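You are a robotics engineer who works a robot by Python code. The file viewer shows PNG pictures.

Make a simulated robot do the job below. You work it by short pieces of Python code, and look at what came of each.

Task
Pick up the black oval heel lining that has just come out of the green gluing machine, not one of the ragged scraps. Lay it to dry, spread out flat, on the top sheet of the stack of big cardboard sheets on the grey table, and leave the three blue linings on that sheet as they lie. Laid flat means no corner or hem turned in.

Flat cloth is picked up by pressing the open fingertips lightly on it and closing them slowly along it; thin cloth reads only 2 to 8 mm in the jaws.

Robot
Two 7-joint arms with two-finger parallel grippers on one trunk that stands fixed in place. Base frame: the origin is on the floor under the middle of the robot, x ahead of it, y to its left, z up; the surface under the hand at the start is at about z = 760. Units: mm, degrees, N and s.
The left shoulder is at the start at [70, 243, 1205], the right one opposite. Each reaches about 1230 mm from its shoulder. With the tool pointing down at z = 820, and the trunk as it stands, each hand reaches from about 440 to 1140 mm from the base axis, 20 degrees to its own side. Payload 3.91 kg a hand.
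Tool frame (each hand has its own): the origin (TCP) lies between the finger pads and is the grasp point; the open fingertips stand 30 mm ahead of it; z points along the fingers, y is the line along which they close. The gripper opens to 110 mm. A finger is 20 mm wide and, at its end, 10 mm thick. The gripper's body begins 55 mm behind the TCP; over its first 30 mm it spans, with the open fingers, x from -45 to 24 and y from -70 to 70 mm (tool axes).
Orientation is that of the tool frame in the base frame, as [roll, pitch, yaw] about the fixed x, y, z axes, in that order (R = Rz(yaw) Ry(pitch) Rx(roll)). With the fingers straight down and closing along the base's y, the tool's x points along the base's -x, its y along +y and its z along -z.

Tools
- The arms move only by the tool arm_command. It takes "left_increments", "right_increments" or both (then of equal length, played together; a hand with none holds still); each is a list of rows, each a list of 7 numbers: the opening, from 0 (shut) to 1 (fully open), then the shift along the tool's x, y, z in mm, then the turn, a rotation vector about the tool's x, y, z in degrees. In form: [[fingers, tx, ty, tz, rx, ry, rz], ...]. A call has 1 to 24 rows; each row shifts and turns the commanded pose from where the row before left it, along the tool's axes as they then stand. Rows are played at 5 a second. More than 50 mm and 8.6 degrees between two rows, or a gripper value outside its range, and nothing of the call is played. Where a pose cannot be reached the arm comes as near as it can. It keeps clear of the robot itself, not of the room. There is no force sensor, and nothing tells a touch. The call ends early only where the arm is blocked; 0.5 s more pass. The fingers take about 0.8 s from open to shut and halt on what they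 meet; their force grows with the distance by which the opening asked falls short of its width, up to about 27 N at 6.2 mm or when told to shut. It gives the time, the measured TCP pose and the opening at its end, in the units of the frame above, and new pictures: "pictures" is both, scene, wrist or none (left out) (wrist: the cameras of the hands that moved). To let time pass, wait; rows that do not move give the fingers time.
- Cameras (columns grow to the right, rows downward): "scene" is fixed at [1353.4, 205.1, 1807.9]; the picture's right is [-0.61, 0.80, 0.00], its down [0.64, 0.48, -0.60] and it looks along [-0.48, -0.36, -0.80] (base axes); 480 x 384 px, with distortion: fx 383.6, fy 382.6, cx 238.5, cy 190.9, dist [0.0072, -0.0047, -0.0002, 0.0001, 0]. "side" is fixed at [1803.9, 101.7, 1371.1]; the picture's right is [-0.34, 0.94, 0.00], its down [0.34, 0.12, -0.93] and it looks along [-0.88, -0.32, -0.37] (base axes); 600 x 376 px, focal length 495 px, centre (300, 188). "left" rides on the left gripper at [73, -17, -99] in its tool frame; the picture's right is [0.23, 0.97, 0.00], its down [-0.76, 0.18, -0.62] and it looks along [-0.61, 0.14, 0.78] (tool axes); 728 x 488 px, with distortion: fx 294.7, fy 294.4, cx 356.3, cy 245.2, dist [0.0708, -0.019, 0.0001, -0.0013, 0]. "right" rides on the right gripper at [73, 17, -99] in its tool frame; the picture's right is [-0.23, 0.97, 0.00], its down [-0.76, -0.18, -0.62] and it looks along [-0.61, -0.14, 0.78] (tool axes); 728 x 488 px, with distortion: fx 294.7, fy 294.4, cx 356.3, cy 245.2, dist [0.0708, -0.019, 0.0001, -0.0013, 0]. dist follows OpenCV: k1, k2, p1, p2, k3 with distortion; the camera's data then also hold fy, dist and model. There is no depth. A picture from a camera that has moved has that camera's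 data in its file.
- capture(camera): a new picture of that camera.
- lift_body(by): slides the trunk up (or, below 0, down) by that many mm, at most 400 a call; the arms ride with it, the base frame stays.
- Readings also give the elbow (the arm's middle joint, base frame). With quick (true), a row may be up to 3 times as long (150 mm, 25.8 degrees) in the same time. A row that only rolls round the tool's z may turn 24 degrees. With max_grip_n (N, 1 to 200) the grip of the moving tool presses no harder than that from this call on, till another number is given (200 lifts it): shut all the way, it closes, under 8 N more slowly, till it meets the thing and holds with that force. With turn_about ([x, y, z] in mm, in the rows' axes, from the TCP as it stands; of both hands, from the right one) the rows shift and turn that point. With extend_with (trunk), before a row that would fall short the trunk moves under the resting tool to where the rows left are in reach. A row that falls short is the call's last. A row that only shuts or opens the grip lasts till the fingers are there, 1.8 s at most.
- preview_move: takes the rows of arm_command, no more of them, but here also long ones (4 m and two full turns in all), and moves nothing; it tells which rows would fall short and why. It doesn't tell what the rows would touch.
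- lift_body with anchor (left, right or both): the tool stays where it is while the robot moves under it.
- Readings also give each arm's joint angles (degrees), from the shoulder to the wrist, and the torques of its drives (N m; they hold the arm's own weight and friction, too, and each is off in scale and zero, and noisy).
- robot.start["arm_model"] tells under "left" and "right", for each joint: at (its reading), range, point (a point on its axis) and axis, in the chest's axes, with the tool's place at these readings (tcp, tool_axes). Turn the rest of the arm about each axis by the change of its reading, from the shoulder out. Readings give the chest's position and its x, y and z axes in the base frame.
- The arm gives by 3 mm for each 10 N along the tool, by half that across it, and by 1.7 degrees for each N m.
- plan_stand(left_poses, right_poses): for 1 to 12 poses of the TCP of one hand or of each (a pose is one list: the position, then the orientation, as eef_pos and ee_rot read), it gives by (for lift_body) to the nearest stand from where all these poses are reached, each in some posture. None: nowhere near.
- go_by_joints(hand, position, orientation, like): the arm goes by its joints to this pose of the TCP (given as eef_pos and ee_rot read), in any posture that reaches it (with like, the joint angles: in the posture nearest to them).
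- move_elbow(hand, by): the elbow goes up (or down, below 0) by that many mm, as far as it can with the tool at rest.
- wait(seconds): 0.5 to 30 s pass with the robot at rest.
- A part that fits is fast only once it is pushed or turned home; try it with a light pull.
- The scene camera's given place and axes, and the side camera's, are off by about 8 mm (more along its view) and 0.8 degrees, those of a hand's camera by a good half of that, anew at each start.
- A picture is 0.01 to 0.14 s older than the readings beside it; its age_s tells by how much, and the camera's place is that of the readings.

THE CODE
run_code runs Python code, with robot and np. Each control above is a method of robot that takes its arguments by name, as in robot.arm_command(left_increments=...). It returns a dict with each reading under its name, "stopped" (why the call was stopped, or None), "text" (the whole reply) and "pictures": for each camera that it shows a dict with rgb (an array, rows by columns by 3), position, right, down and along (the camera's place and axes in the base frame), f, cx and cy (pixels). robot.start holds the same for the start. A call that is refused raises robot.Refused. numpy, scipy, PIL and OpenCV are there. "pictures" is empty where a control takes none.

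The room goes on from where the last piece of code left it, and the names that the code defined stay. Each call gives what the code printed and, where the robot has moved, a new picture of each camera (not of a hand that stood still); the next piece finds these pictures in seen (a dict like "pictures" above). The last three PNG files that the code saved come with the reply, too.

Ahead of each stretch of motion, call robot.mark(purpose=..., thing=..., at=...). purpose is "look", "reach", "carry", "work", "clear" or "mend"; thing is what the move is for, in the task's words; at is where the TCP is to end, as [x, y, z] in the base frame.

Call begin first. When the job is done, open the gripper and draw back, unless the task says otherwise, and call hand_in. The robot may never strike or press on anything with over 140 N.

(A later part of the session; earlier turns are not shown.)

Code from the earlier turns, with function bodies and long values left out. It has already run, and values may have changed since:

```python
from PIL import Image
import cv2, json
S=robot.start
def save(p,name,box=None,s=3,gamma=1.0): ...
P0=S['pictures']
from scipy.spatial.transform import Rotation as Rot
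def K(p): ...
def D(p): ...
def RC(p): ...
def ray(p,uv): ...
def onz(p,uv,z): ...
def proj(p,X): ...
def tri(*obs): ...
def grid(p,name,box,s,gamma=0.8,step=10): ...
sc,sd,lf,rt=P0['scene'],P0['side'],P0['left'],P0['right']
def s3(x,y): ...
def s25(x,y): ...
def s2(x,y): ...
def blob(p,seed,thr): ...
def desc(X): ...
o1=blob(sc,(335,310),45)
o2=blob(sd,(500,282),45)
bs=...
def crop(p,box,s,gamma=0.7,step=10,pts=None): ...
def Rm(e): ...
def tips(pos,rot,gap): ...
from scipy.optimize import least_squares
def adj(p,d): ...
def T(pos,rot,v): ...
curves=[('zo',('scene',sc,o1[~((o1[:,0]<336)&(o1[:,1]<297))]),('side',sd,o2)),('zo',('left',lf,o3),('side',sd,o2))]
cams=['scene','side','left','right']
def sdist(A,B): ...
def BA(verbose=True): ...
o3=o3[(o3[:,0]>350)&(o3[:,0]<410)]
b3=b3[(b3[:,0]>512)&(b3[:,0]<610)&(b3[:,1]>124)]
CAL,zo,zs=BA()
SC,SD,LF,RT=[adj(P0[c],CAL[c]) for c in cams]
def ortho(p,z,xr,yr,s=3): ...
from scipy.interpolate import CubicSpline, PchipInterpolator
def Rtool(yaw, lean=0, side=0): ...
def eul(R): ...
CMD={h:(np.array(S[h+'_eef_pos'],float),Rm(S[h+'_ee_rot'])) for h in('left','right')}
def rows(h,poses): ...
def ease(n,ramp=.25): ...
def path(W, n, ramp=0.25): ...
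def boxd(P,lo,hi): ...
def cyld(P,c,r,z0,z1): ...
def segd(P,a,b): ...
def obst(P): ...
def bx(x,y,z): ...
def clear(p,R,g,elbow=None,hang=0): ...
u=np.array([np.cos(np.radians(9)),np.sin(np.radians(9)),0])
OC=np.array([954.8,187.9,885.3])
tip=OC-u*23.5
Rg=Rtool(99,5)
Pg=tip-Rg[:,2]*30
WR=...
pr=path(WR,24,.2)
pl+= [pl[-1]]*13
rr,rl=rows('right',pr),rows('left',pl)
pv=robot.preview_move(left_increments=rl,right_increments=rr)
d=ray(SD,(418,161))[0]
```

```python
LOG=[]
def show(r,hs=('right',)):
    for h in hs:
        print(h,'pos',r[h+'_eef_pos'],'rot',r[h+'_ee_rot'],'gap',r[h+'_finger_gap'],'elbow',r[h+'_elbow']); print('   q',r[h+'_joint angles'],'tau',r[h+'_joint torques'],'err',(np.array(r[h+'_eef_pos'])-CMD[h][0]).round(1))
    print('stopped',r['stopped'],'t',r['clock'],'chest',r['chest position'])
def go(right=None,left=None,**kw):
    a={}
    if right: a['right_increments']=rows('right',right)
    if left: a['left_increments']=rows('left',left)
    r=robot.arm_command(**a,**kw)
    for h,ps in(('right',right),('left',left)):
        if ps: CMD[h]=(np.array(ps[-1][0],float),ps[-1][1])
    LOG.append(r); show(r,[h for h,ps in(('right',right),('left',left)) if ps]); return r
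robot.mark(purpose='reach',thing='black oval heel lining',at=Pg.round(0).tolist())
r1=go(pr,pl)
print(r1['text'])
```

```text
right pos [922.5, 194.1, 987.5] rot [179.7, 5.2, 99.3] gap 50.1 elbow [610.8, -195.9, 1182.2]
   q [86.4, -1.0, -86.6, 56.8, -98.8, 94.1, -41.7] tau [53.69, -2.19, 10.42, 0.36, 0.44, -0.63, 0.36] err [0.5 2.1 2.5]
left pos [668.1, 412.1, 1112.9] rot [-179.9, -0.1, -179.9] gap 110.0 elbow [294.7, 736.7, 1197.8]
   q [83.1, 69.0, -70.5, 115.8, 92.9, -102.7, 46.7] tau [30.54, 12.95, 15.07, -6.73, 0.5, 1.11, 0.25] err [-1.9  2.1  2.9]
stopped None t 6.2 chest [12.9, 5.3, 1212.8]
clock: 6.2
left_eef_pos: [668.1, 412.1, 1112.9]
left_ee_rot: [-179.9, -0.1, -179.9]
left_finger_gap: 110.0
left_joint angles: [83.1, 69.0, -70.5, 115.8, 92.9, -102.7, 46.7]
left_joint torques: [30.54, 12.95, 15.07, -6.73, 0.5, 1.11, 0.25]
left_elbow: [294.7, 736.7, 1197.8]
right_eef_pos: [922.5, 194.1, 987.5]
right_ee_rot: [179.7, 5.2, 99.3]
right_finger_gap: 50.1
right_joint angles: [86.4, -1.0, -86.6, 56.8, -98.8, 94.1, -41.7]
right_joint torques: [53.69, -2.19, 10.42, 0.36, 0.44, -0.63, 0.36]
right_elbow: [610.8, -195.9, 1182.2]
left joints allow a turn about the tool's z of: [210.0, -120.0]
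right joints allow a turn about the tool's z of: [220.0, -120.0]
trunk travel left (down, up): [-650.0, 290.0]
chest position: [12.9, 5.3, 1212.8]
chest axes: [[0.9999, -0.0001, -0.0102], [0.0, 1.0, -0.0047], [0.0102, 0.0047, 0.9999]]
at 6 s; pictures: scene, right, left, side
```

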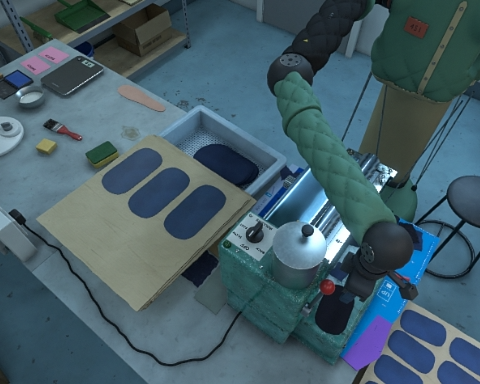

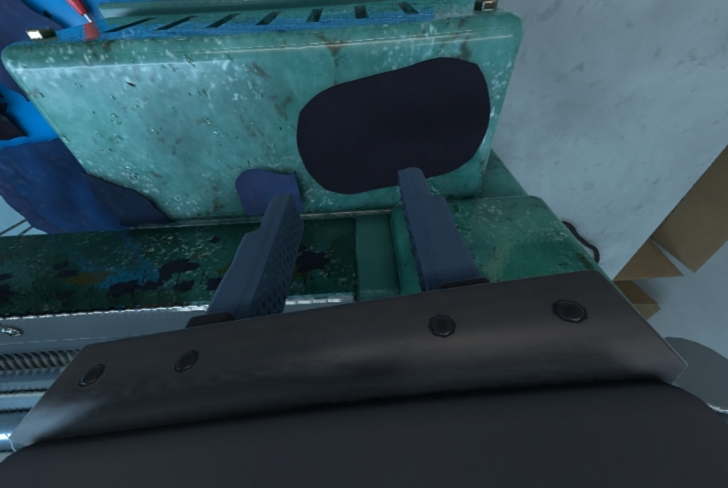

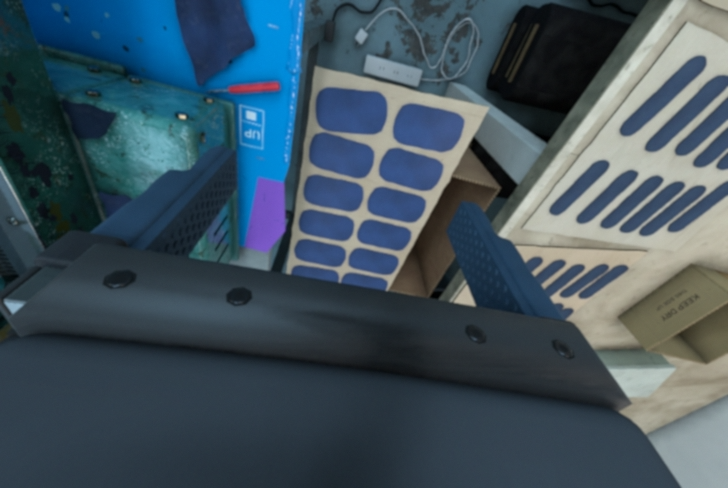

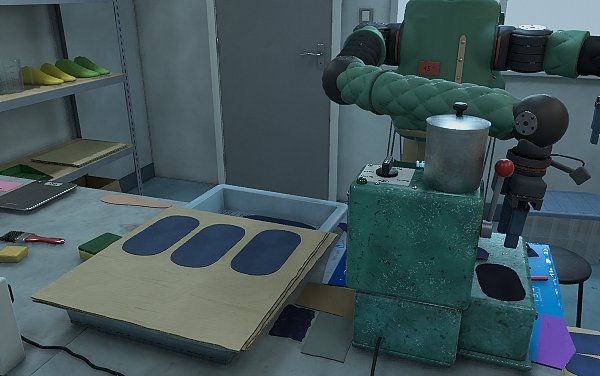

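```python
P1=dict(seen); print({k:v for k,v in P1['right'].items() if k!='rgb'})
Rp1=(r1['right_eef_pos'],r1['right_ee_rot'])
R1=adj(P1['right'],CAL['right'])
m=P1['right']
o4=blob(m,(400,110),30); 
o4=o4[(o4[:,1]<196)&~((o4[:,0]>394)&(o4[:,0]<432)&(o4[:,1]>160))&(o4[:,0]>290)]
for z in (880,883,886,889): print(z,desc(onz(R1,o4,z)))
def tp(ps,gap): return np.array([T(*ps,(x,s*(gap/2+.9),30)) for s in(1,-1) for x in(10,-10)])
print(proj(R1,tp(Rp1,50.1)))
Image.fromarray(crop(m,(220,30,540,320),4,step=20,pts=np.r_[o4[::8],proj(R1,tp(Rp1,50.1))])).save('a.png')
SD1=adj(P1['side'],CAL['side']);SC1=adj(P1['scene'],CAL['scene'])
Image.fromarray(crop(SD1,(440,130,600,310),6,pts=proj(SD1,tips(*Rp1,52)))).save('b.png')
Image.fromarray(crop(SC1,(290,140,430,345),5,pts=proj(SC1,tips(*Rp1,52)))).save('c.png')
```

```text
{'position': array([ 927.5,  278.3, 1078.6]), 'right': array([ 0.9975, -0.0662,  0.024 ]), 'down': array([-0.0645, -0.7227,  0.6882]), 'along': array([-0.0281, -0.688 , -0.7251]), 'f': 294.7, 'cx': 356.3, 'cy': 245.2, 'fy': 294.4, 'dist': array([ 0.0708, -0.019 ,  0.0001, -0.0013,  0.    ]), 'model': 'radial', 'age_s': 0.021}
880 [952.1 190.1 128.1  77.8   9.1]
883 [951.8 191.4 126.1  76.6   9.1]
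886 [951.5 192.8 124.2  75.4   9.1]
889 [951.1 194.1 122.2  74.2   9.1]
[[397.32688613 176.20203348]
 [402.85145835 212.30434943]
 [290.95420457 198.38414206]
 [304.77439725 231.04388686]]
at 6 s; pictures: a.png, b.png, c.png
```

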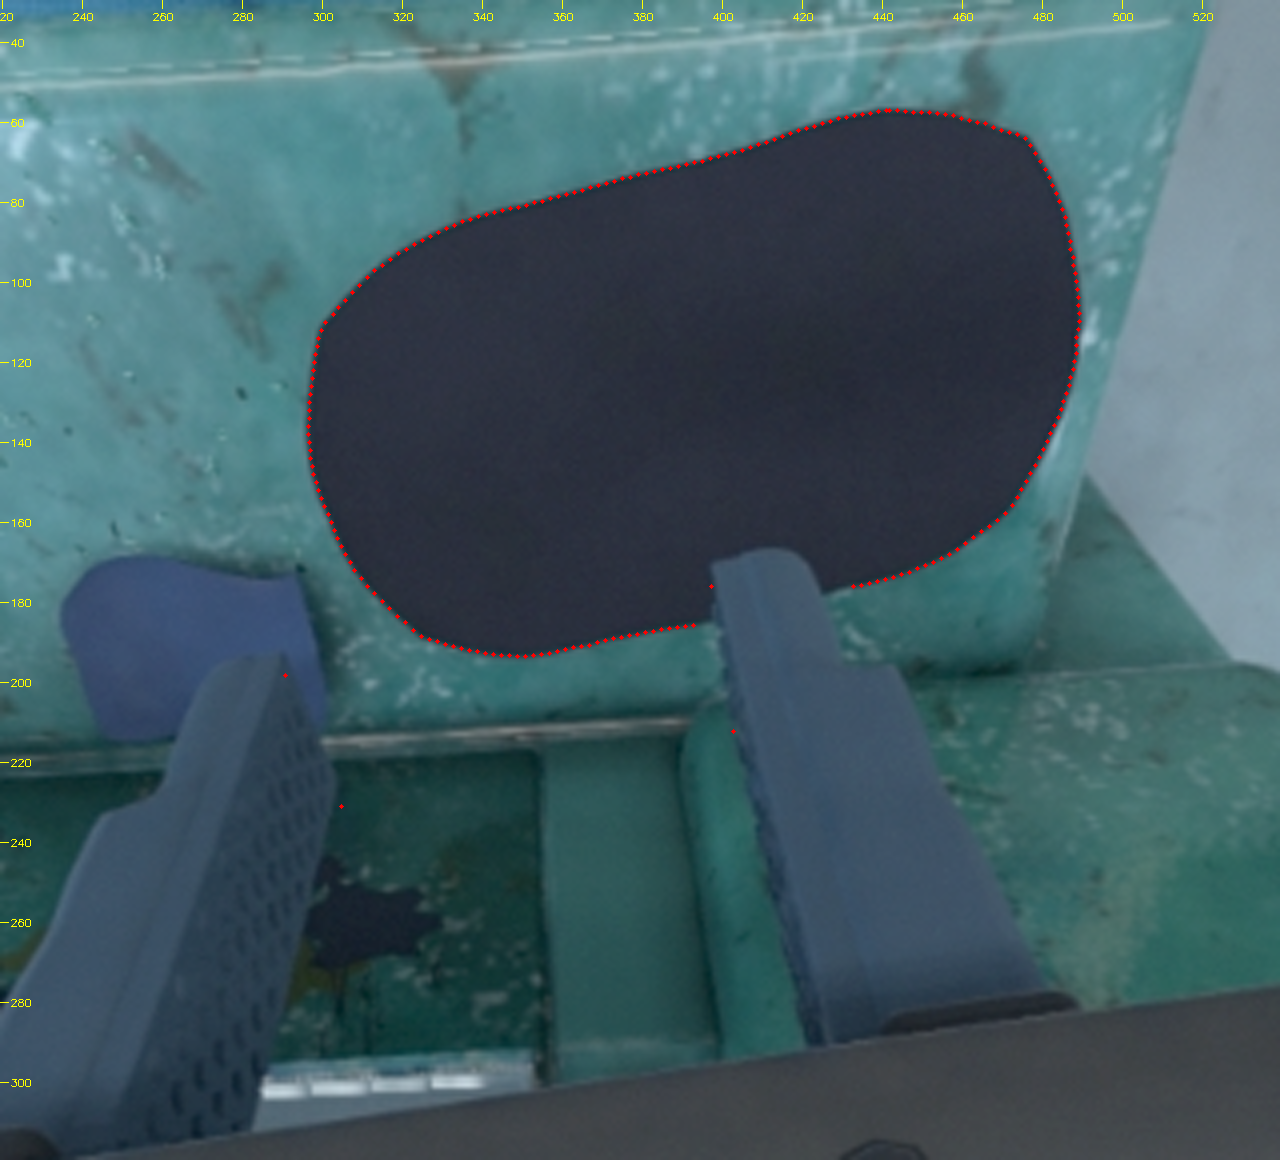

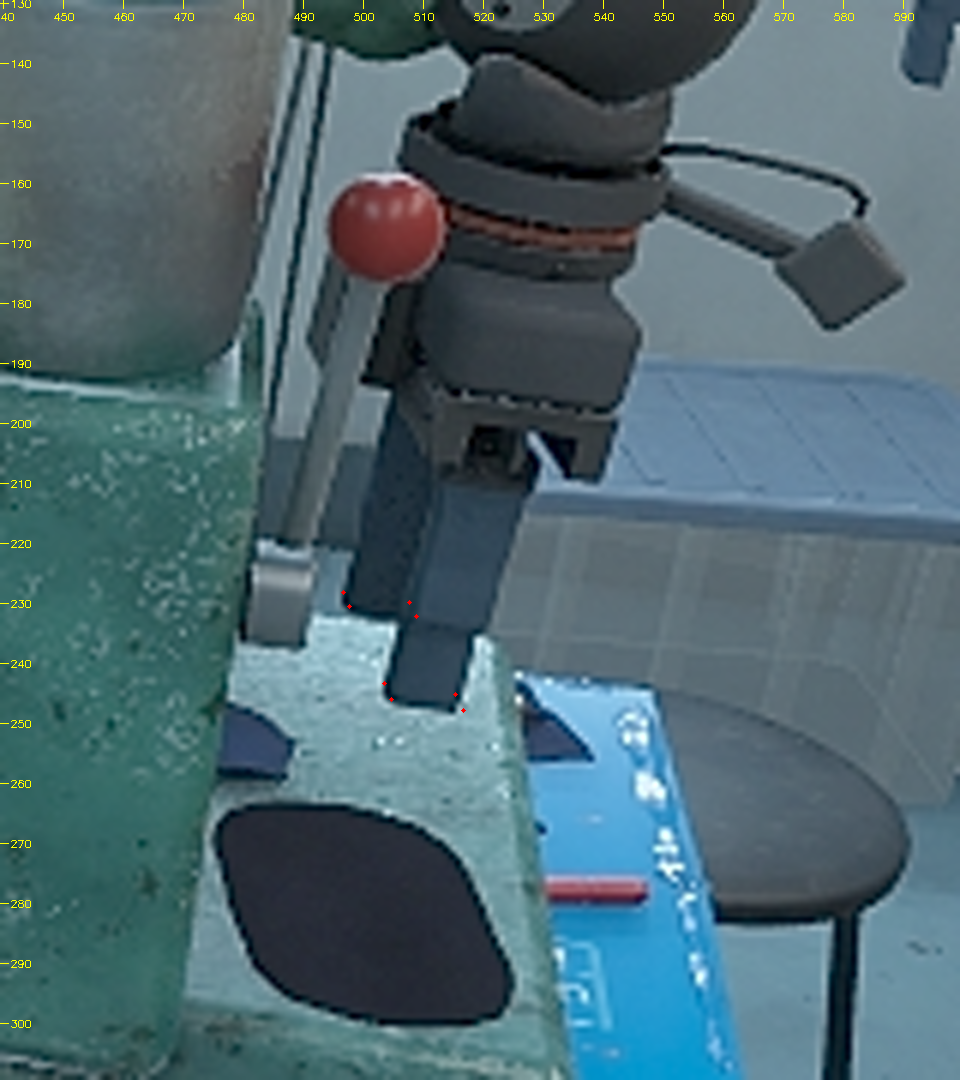

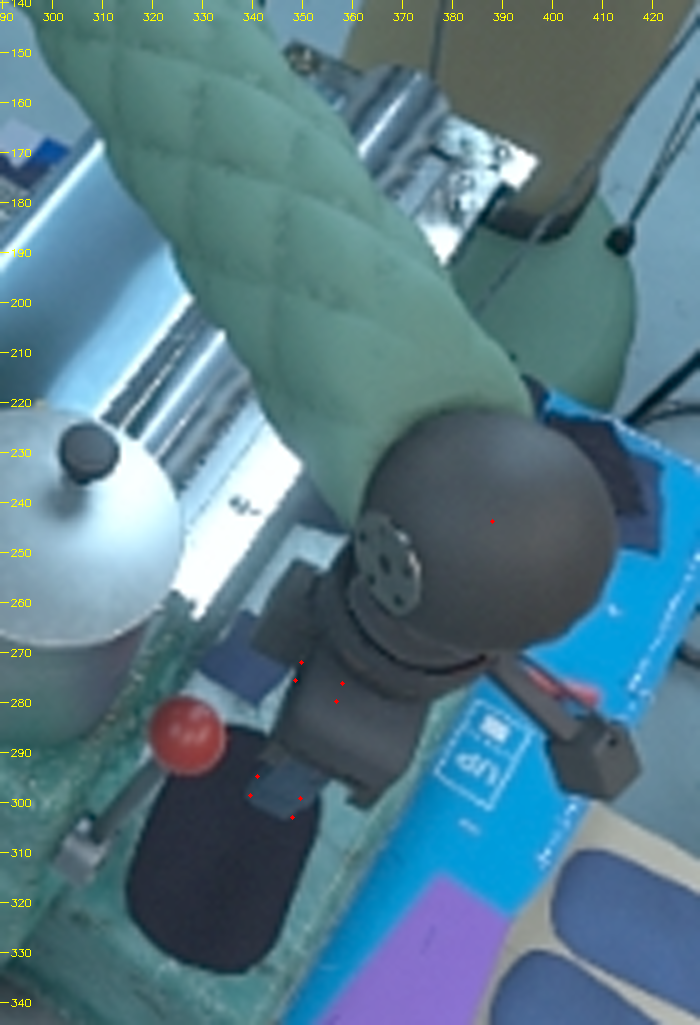

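```python
OC=np.array([953.5,189.3,885.3]); Rg=Rtool(99,3.5)
tip=OC-u*23.0; Pg=tip-Rg[:,2]*30+[0,0,.6]
print(Pg,clear(Pg,Rg,.455,(620,-190,1130)))
pr=path([(*CMD['right'][0],99,5,.455),(*(Pg+[-1,1,25]),99,3.8,.455),(*(Pg+[0,0,4]),99,3.5,.455)],7,.4)
r2=go(pr)
```

```text
[930.4966653  187.51091523 915.84404395] {'tower': 15, 'pot': 29, 'knob': 43, 'lever': 48, 'rollers': 29, 'plate': 5, 'switch': 112}
right pos [929.9, 188.7, 922.7] rot [180.0, 3.8, 99.0] gap 50.1 elbow [603.8, -195.3, 1147.5]
   q [82.9, -1.1, -87.9, 54.7, -100.1, 89.9, -43.1] tau [53.75, -2.81, 9.98, 0.85, 0.35, -0.7, 0.38] err [-0.6  1.2  2.9]
stopped None t 7.9 chest [13.0, 5.3, 1212.8]
at 8 s; pictures: scene, right, side
```

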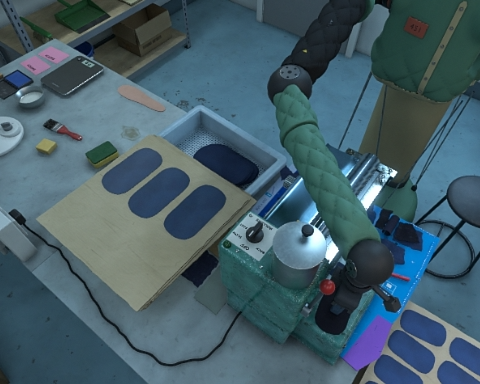

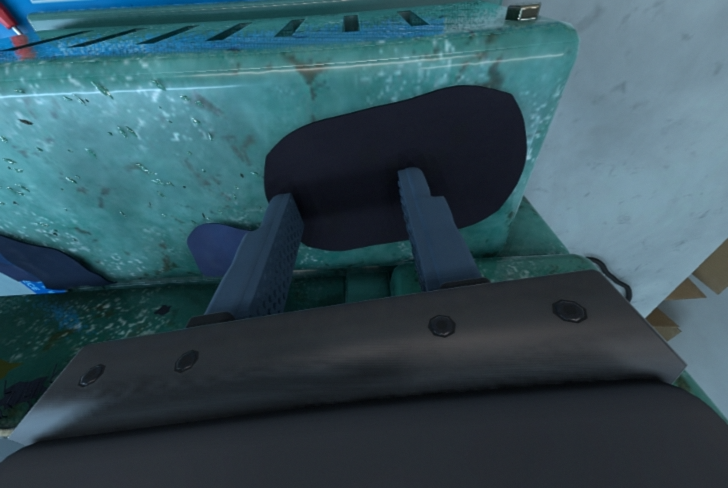

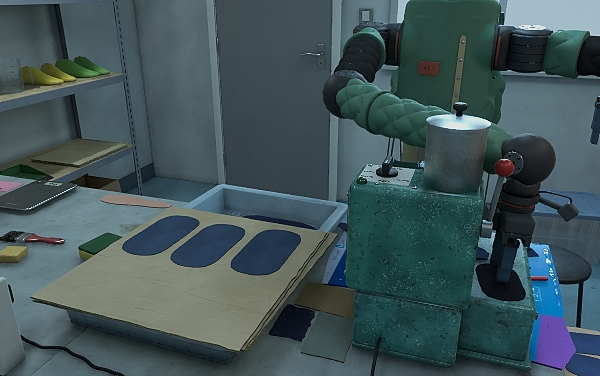

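```python
P2=dict(seen); m=P2['right']; print(m['position'])
Rp2=(r2['right_eef_pos'],r2['right_ee_rot'])
R2=adj(m,CAL['right'])
im=m['rgb']; sub=dict(m); q=im.copy(); q[252:]=255; q[:, :260]=255; sub['rgb']=q
o5=blob(sub,(420,135),24)
o5=o5[~((o5[:,0]>394)&(o5[:,0]<460)&(o5[:,1]>160))&~((o5[:,0]<308)&(o5[:,1]>188))]
for z in (880,883,886,889): print(z,desc(onz(R2,o5,z)),desc(onz(R1,o4,z)))
Image.fromarray(crop(m,(220,60,540,320),4,step=20,pts=np.r_[o5[::8],proj(R2,tp(Rp2,50.1))])).save('a.png')
SD2=adj(P2['side'],CAL['side'])
Image.fromarray(crop(SD2,(450,190,560,310),9,gamma=.5,pts=proj(SD2,tips(*Rp2,52)))).save('b.png')
# hand camera in the tool frame, from the finger corners
Rn=np.array([[-0.2268,0.9739,0],[-0.762,-0.1775,-0.6227],[-0.6066,-0.1412,0.7824]])
nom=dict(m); nom.update(position=np.array([73,17,-99.]),right=Rn[0],down=Rn[1],along=Rn[2])
fo=[((10,55,30),(466,155.7)),((-10,55,30),(465.7,194.5)),((10,-55,30),(234,205.5)),((-10,-55,30),(249,235)),((10,25,30),(397.3,170.7)),((10,-25,30),(290.5,192.5)),((-10,-25,30),(303.5,224.5))]
def rf(x):
    c=adj(nom,x[:6]); e=[proj(c,np.array(v)+[0,np.sign(v[1])*x[6],0])[0]-uv for v,uv in fo]
    return np.r_[np.ravel(e)/1.2,x[:6]/[3,3,4,.45,.45,.45],x[6]/1.5]
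o=least_squares(rf,np.zeros(7)); print(o.x.round(2),(o.fun[:14]*1.2).round(1)); HC=adj(nom,o.x[:6]); print(HC['position'])
def handcam(pic,ps):
    R=Rm(ps[1]); c=dict(pic); c.update(position=np.array(ps[0])+R@HC['position'],right=R@HC['right'],down=R@HC['down'],along=R@HC['along']); return c
for z in (880,883,886,889): print(z,desc(onz(handcam(m,Rp2),o5,z)),desc(onz(handcam(m,Rp1),o4,z)))
print(tp(Rp2,50).round(1))
```

```text
[ 935.3  271.1 1016. ]
880 [952.3 188.9 128.6  79.4   9.2] [952.1 190.1 128.1  77.8   9.1]
883 [951.9 190.7 125.8  77.6   9.2] [951.8 191.4 126.1  76.6   9.1]
886 [951.6 192.6 122.9  75.8   9.2] [951.5 192.8 124.2  75.4   9.1]
889 [951.3 194.4 120.   74.1   9.2] [951.1 194.1 122.2  74.2   9.1]
[ 3.65  0.51  1.03 -0.11  0.23 -0.21  1.34] [-0.4 -0.2 -0.6  0.1 -1.4 -1.2  1.7  0.8  0.8 -0.5 -0.2  0.2  0.5  1.2]
[ 71.15944459  20.31630571 -98.51089138]
880 [953.2 185.9 130.4  80.5   9.4] [952.5 187.2 129.6  78.8   9.3]
883 [952.8 187.7 127.5  78.7   9.4] [952.1 188.6 127.7  77.6   9.3]
886 [952.5 189.5 124.7  76.9   9.4] [951.8 189.9 125.7  76.4   9.3]
889 [952.2 191.3 121.8  75.2   9.4] [951.4 191.2 123.8  75.2   9.3]
[[954.2 200.6 892.1]
 [957.4 180.9 893.4]
 [903.1 192.5 892.1]
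 [906.2 172.8 893.4]]
at 8 s; pictures: a.png, b.png
```

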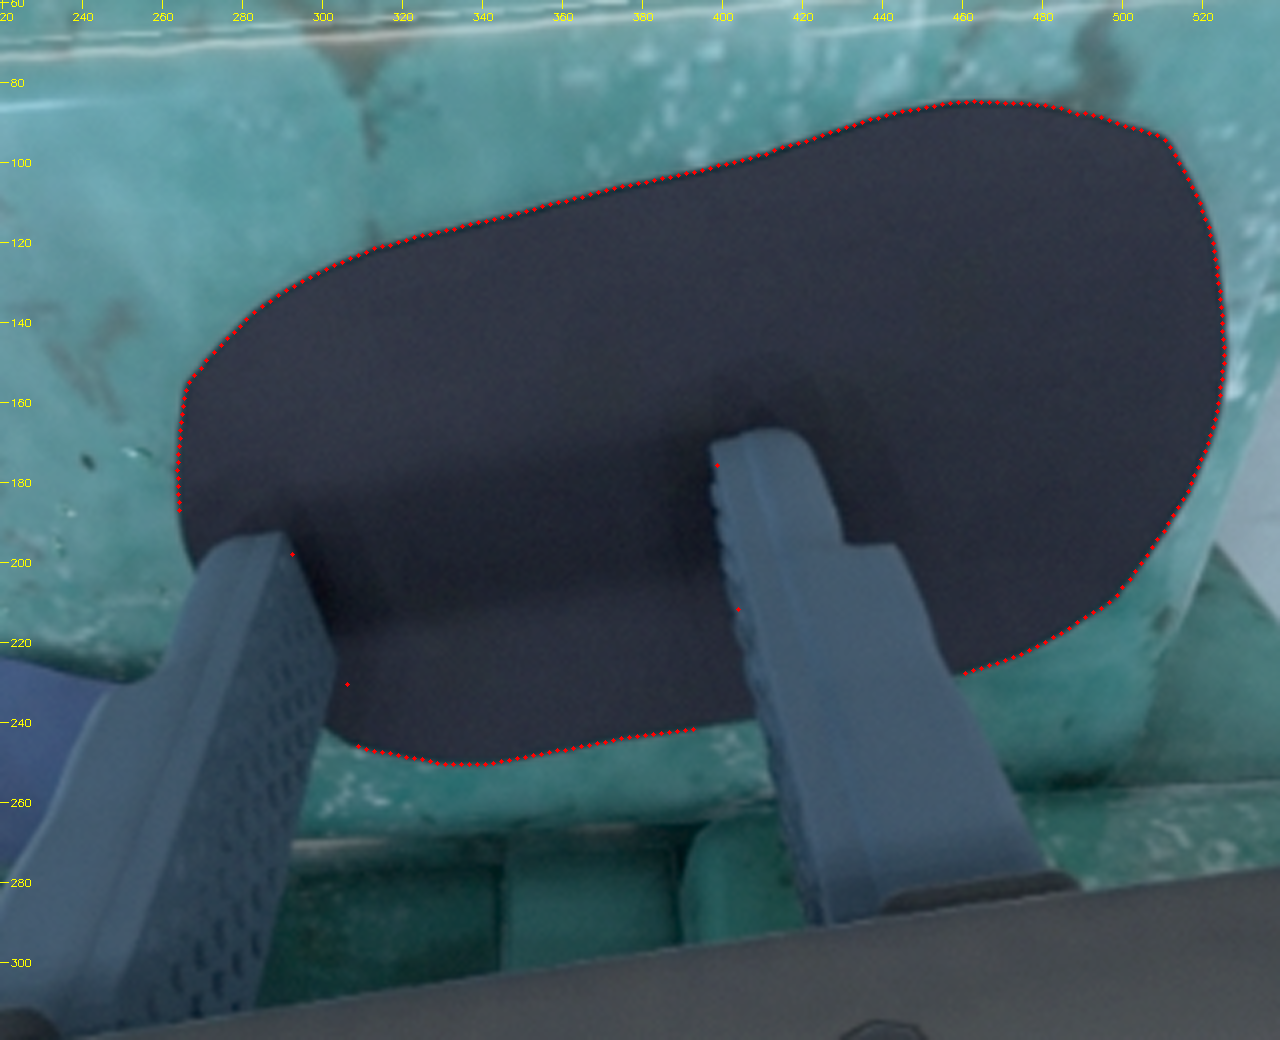

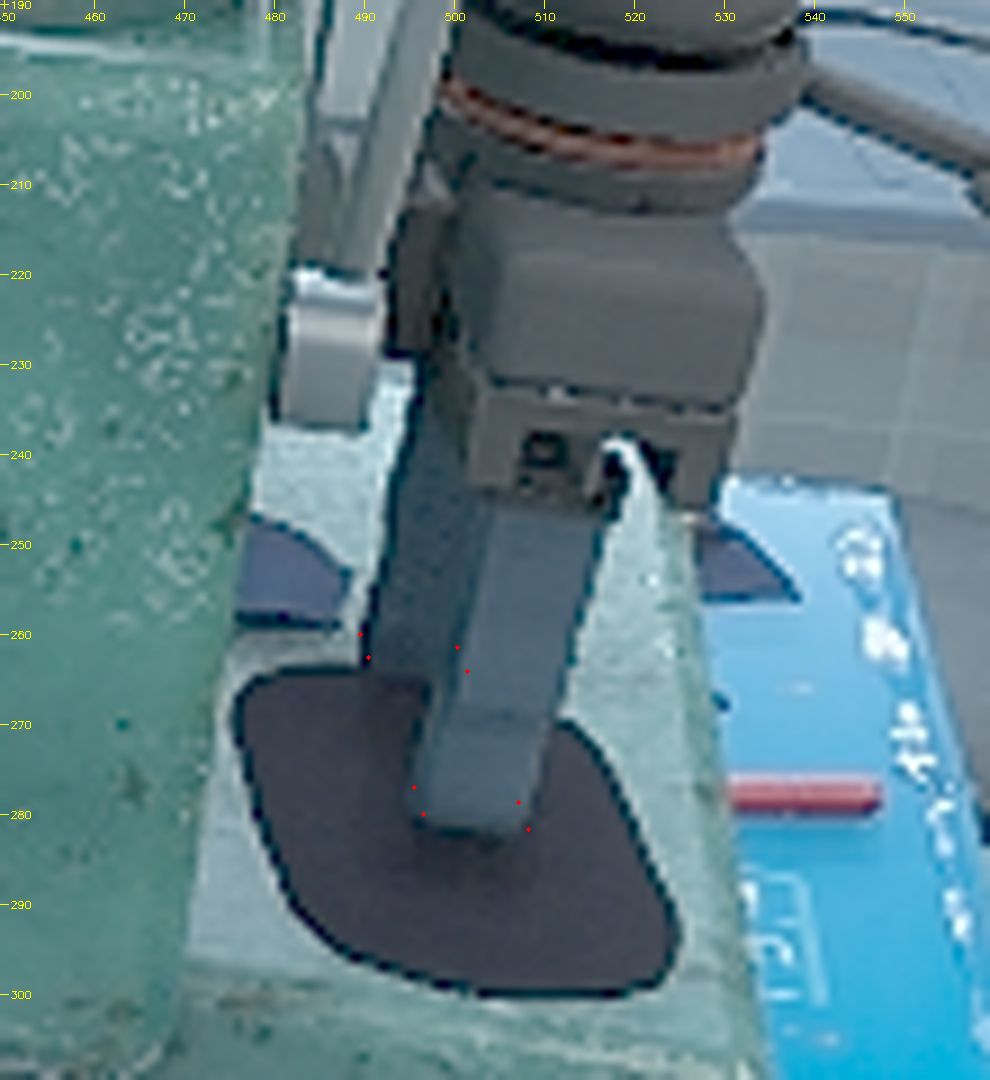

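```python
p0,Q0=CMD['right']
r3=go([(p0+[0,0,-d],Q0,.455) for d in (2.5,4.5,6,7)])
AM=S['arm_model']
def jac(r,h='right'):
    a=AM[h]; C=np.array(r['chest axes']).T; c=np.array(r['chest position']); dq=np.radians(np.array(r[h+'_joint angles'])-a['at'])
    R=np.eye(3);t=np.zeros(3);ax=[];pt=[]
    for i in range(7):
        w=R@np.array(a['axis'][i]);p=R@np.array(a['point'][i])+t;ax.append(w);pt.append(p)
        Q=Rot.from_rotvec(w*dq[i]).as_matrix();R=Q@R;t=Q@(t-p)+p
    tcp=R@np.array(a['tcp'])+t
    return np.array([C@np.cross(w,tcp-p)/1000 for w,p in zip(ax,pt)]),c+C@tcp
def force(r,r0):
    J,_=jac(r); dt=np.array(r['right_joint torques'])-r0['right_joint torques']
    print('dtau',dt.round(2),'Jz',J[:,2].round(2),'F on tool',np.linalg.lstsq(J,-dt,rcond=None)[0].round(1))
force(r3,r2); print(jac(r3)[1],jac(r2)[1])
```

```text
right pos [932.4, 188.4, 917.4] rot [180.0, 3.8, 99.0] gap 50.1 elbow [606.0, -193.5, 1144.9]
   q [82.6, -1.3, -88.1, 54.2, -100.2, 89.5, -43.3] tau [50.34, -3.05, 8.53, 0.48, 0.42, -0.79, 0.38] err [1.9 0.9 4.6]
stopped None t 8.9 chest [12.5, 5.1, 1212.9]
dtau [-3.41 -0.24 -1.45 -0.37  0.07 -0.09  0.  ] Jz [ 0.85 -0.05  0.4   0.06 -0.01  0.01  0.  ] F on tool [-0.7 -0.8  4.2]
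[923.12767476 191.63819006 926.20405286] [922.32302632 191.32844055 931.94284271]
at 9 s; pictures: scene, right, side
```

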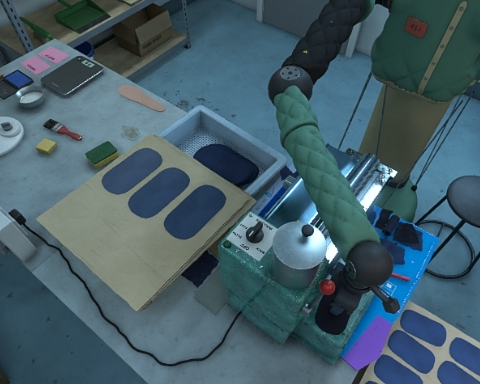

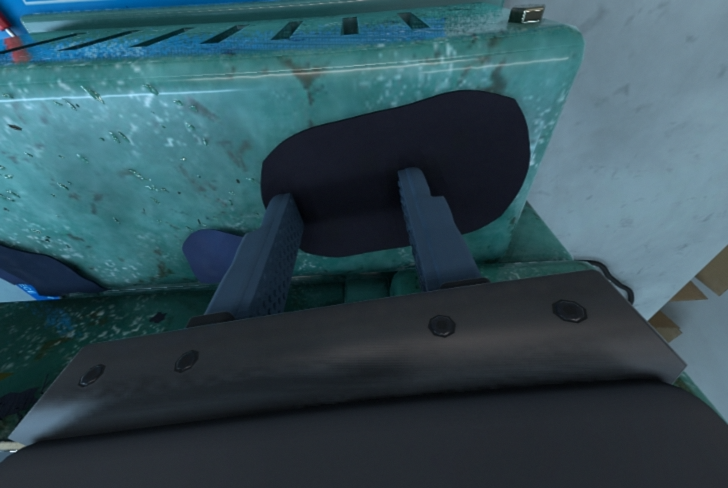

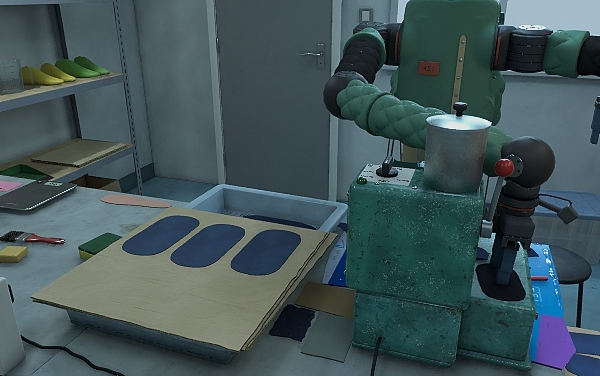

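```python
p0,Q0=CMD['right']
r4=go([(p0+[0,0,-.5],Q0,g) for g in np.linspace(.455,0,13)[1:]]+[(p0+[0,0,-.5],Q0,0)])
force(r4,r2)
m=robot.capture(camera='right')['pictures']['right']
Image.fromarray(crop(m,(220,60,540,320),4,gamma=.5,step=20)).save('a.png')
m=robot.capture(camera='side')['pictures']['side']
Image.fromarray(crop(m,(450,190,560,310),8,gamma=.5)).save('b.png')
```

```text
right pos [932.1, 187.9, 917.4] rot [179.8, 3.5, 98.9] gap 10.3 elbow [607.8, -198.3, 1144.8]
   q [82.5, -1.0, -88.0, 54.6, -100.2, 89.3, -43.2] tau [49.91, -3.28, 7.9, 0.69, 0.5, -0.68, 0.36] err [1.6 0.4 5.1]
stopped None t 17.2 chest [12.4, 5.1, 1212.8]
dtau [-3.84 -0.47 -2.08 -0.16  0.15  0.02 -0.02] Jz [ 0.85 -0.05  0.41  0.06 -0.01  0.01  0.  ] F on tool [ 0.1 -0.6  4.6]
at 17 s; pictures: scene, right, side, a.png, b.png
```

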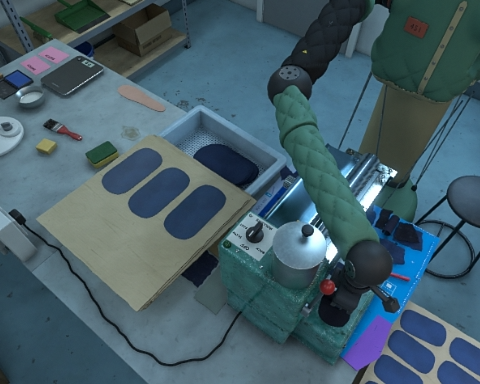

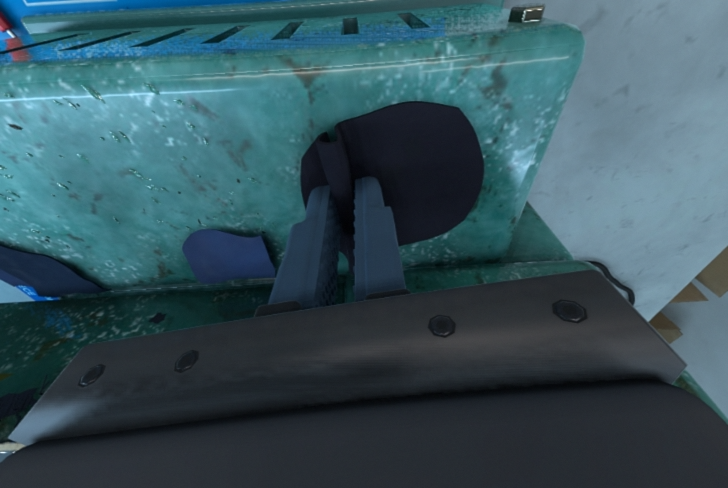

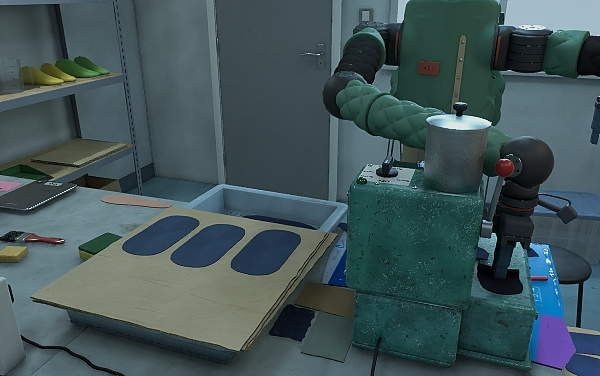

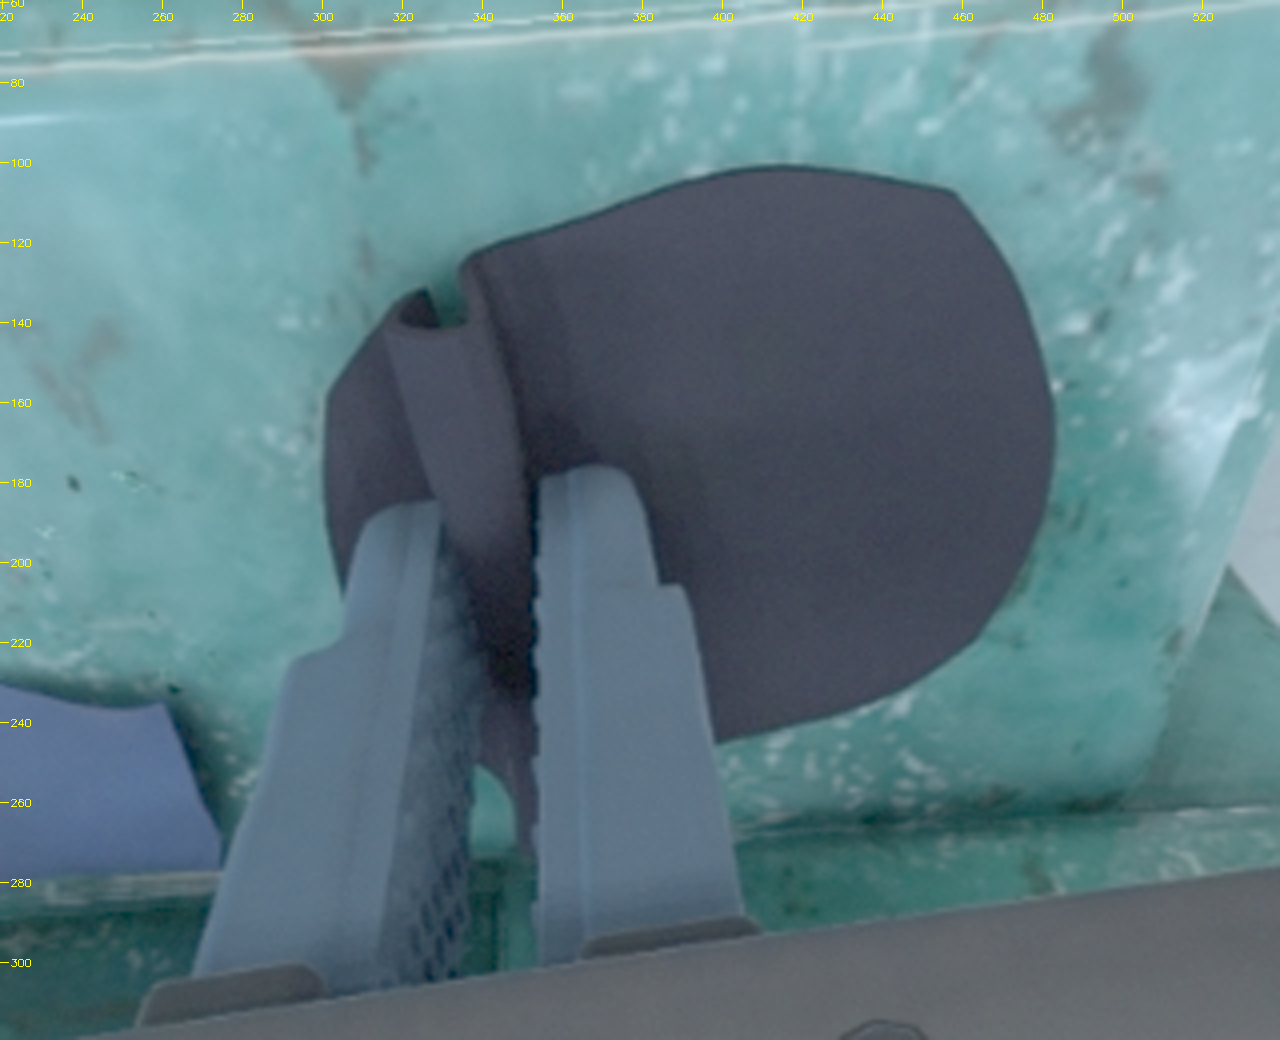

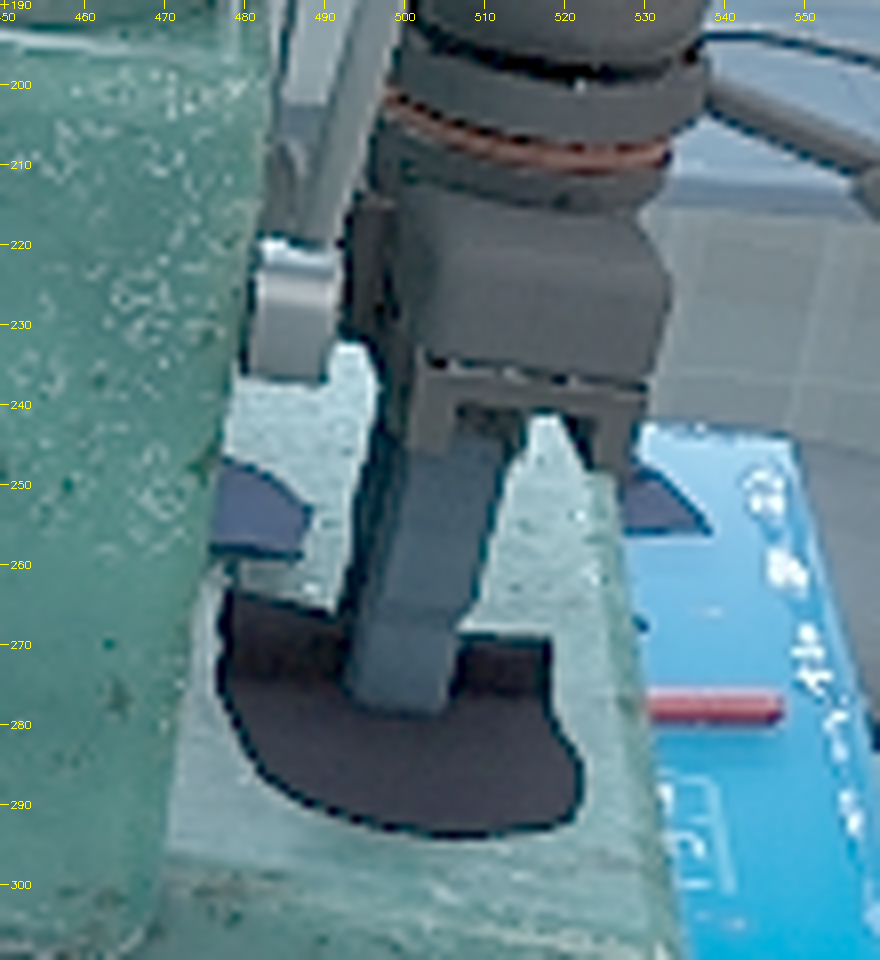

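```python
robot.mark(purpose='carry',thing='black oval heel lining',at=[1105,-335,885])
pr=path([(*CMD['right'][0],99,3.5,0),(928,190,945,99,4,0),(917,195,990,99,5,0),(898,199,1035,100,5,0)],10,.4)
r5=go(pr)
m=robot.capture(camera='right')['pictures']['right']
Image.fromarray(crop(m,(220,60,540,320),4,gamma=.5,step=20)).save('a.png')
m=robot.capture(camera='side')['pictures']['side']
Image.fromarray(crop(m,(460,150,570,280),8,gamma=.5)).save('b.png')
```

```text
right pos [897.7, 198.8, 1037.5] rot [-179.9, 5.0, 100.0] gap 10.3 elbow [610.9, -207.7, 1209.4]
   q [89.1, 0.3, -85.5, 61.7, -96.4, 97.0, -39.0] tau [53.12, -1.64, 11.44, -0.2, 0.49, -0.59, 0.33] err [-0.3 -0.2  2.5]
stopped None t 19.7 chest [12.8, 5.2, 1212.8]
at 20 s; pictures: scene, right, side, a.png, b.png
```

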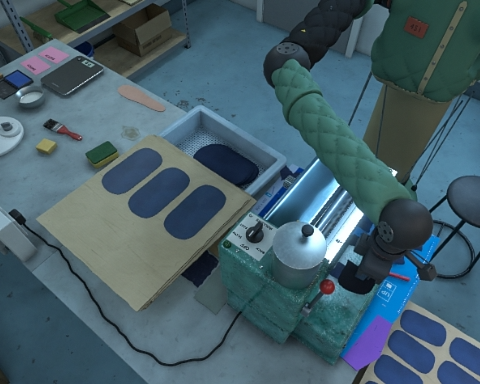

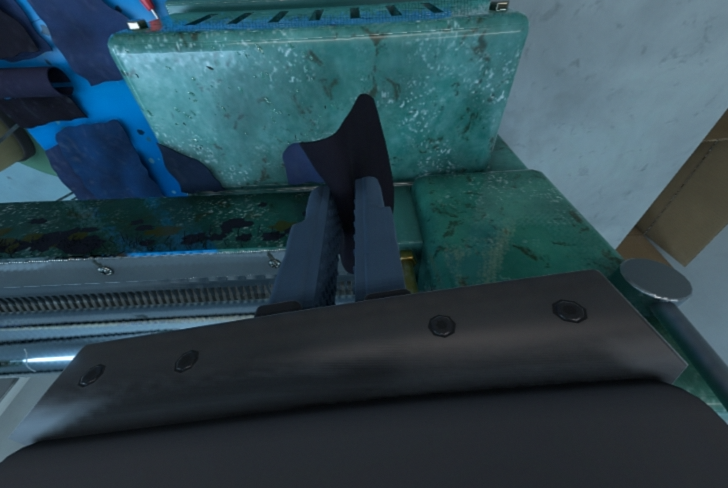

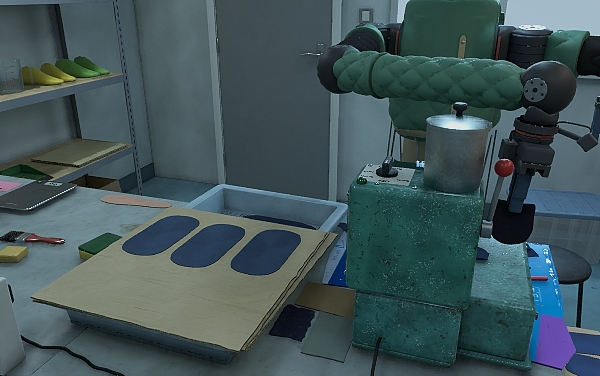

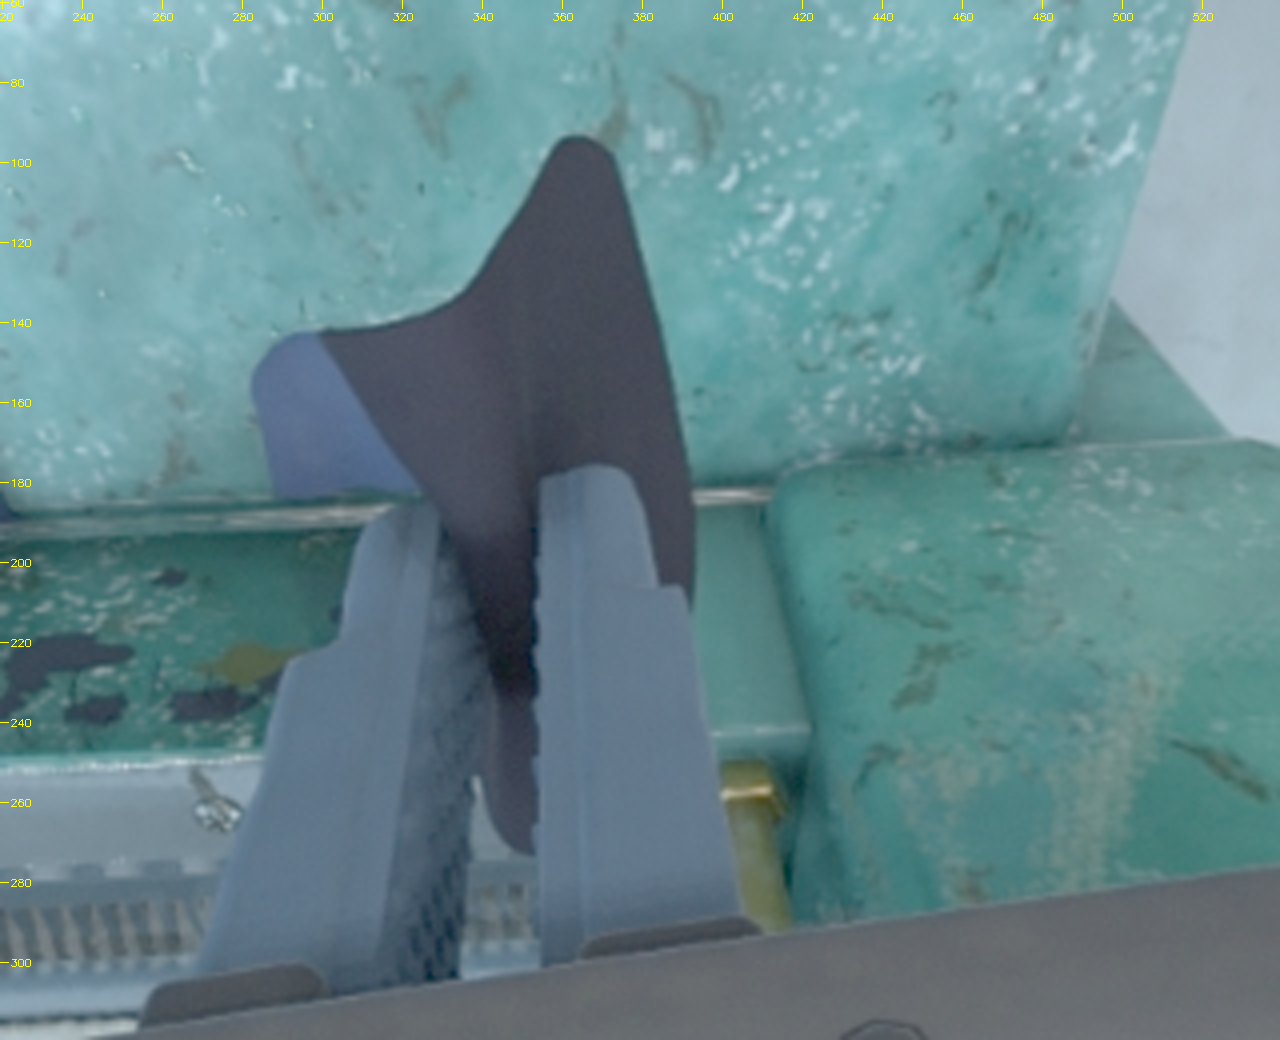

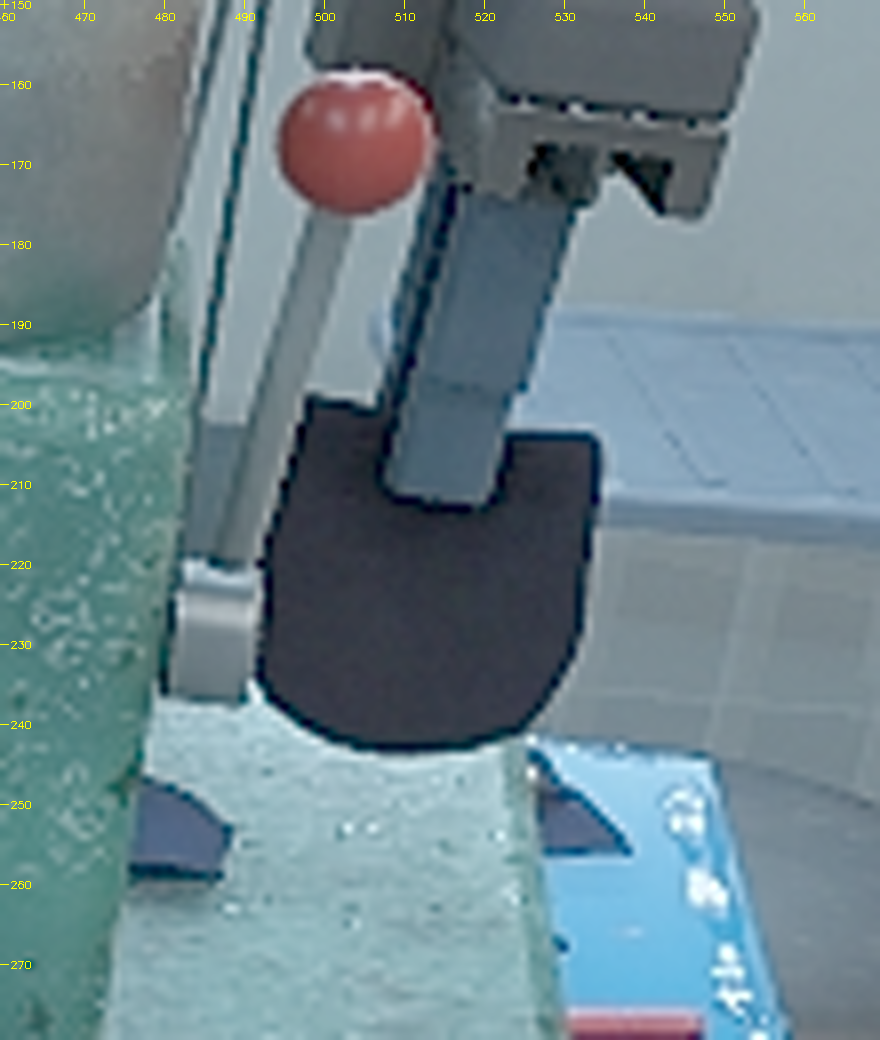

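```python
YAW,LEAN=170,6
Rf=Rtool(YAW,LEAN); yh=Rf[:,1].copy(); TIPF=np.array([1102,-328,855.])
def tcp_at(s,h,R=None): return TIPF+yh*s+[0,0,h]-(Rf if R is None else R)[:,2]*30
pc=path([(*CMD['right'][0],100,5,0),(866,188,1112,105,5,0),(838,115,1158,117,5,0),(832,-30,1160,136,5,0),(862,-165,1135,152,6,0),(965,-250,1065,165,6,0),(1075,-262,995,170,6,0),(*tcp_at(62,76),YAW,LEAN,0)],24,.2)
for q,Q,g in pc: print(q.round(0),clear(q,Q,.1,(560,-330,q[2]+100),hang=65))
rr=rows('right',pc); print(np.linalg.norm(np.array(rr)[:,1:4],axis=1).max(),np.linalg.norm(np.array(rr)[:,4:],axis=1).max())
print(robot.preview_move(right_increments=rr)['text'])
print(robot.preview_move(right_increments=rows('right',pc[1::2]+[(tcp_at(0,18),Rf,0),(tcp_at(0,-4),Rf,0),(tcp_at(-30,-4),Rf,0),(tcp_at(-30,60),Rf,0)]))['text'])
```

```text
[ 895.  199. 1043.] {'tower': 27, 'pot': 59, 'knob': 51, 'lever': 58, 'rollers': 45, 'plate': 13, 'switch': 162}
[ 889.  198. 1058.] {'tower': 28, 'pot': 61, 'knob': 56, 'lever': 62, 'rollers': 44, 'plate': 12, 'switch': 172}
[ 880.  195. 1081.] {'tower': 31, 'pot': 61, 'knob': 64, 'lever': 71, 'rollers': 41, 'plate': 10, 'switch': 175}
[ 867.  189. 1110.] {'tower': 36, 'pot': 56, 'knob': 84, 'lever': 91, 'rollers': 35, 'plate': 34, 'switch': 171}
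[ 852.  165. 1138.] {'tower': 42, 'pot': 53, 'knob': 103, 'lever': 109, 'rollers': 25, 'plate': 59, 'switch': 157}
[ 841.  132. 1155.] {'tower': 51, 'pot': 49, 'knob': 118, 'lever': 125, 'rollers': 37, 'plate': 73, 'switch': 137}
[ 836.   93. 1159.] {'tower': 53, 'pot': 44, 'knob': 135, 'lever': 142, 'rollers': 36, 'plate': 76, 'switch': 113}
[ 834.   53. 1159.] {'tower': 54, 'pot': 46, 'knob': 156, 'lever': 162, 'rollers': 36, 'plate': 76, 'switch': 93}
[ 833.   13. 1160.] {'tower': 55, 'pot': 58, 'knob': 180, 'lever': 186, 'rollers': 37, 'plate': 83, 'switch': 79}
[ 832.  -27. 1160.] {'tower': 56, 'pot': 79, 'knob': 204, 'lever': 211, 'rollers': 37, 'plate': 103, 'switch': 75}
[ 835.  -66. 1158.] {'tower': 53, 'pot': 102, 'knob': 228, 'lever': 234, 'rollers': 35, 'plate': 131, 'switch': 80}
[ 842. -105. 1151.] {'tower': 53, 'pot': 126, 'knob': 250, 'lever': 257, 'rollers': 28, 'plate': 161, 'switch': 91}
[ 853. -142. 1142.] {'tower': 69, 'pot': 150, 'knob': 271, 'lever': 278, 'rollers': 19, 'plate': 193, 'switch': 107}
[ 868. -176. 1130.] {'tower': 88, 'pot': 173, 'knob': 291, 'lever': 298, 'rollers': 39, 'plate': 223, 'switch': 124}
[ 891. -205. 1114.] {'tower': 103, 'pot': 189, 'knob': 305, 'lever': 312, 'rollers': 67, 'plate': 249, 'switch': 133}
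[ 918. -228. 1096.] {'tower': 111, 'pot': 202, 'knob': 316, 'lever': 323, 'rollers': 90, 'plate': 271, 'switch': 135}
[ 948. -245. 1076.] {'tower': 109, 'pot': 211, 'knob': 323, 'lever': 330, 'rollers': 107, 'plate': 288, 'switch': 136}
[ 980. -253. 1055.] {'tower': 110, 'pot': 213, 'knob': 325, 'lever': 329, 'rollers': 115, 'plate': 296, 'switch': 134}
[1014. -257. 1035.] {'tower': 113, 'pot': 215, 'knob': 325, 'lever': 325, 'rollers': 123, 'plate': 300, 'switch': 134}
[1048. -259. 1014.] {'tower': 116, 'pot': 220, 'knob': 326, 'lever': 323, 'rollers': 131, 'plate': 302, 'switch': 139}
[1075. -262.  995.] {'tower': 119, 'pot': 226, 'knob': 329, 'lever': 323, 'rollers': 129, 'plate': 307, 'switch': 147}
[1093. -264.  979.] {'tower': 121, 'pot': 232, 'knob': 334, 'lever': 325, 'rollers': 131, 'plate': 312, 'switch': 155}
[1104. -266.  967.] {'tower': 122, 'pot': 236, 'knob': 338, 'lever': 327, 'rollers': 134, 'plate': 313, 'switch': 160}
[1110. -266.  961.] {'tower': 123, 'pot': 239, 'knob': 341, 'lever': 328, 'rollers': 136, 'plate': 314, 'switch': 161}
39.75596833345507 5.691314929866377
every row is in reach
every row is in reach
at 20 s; pictures: scene, side
```

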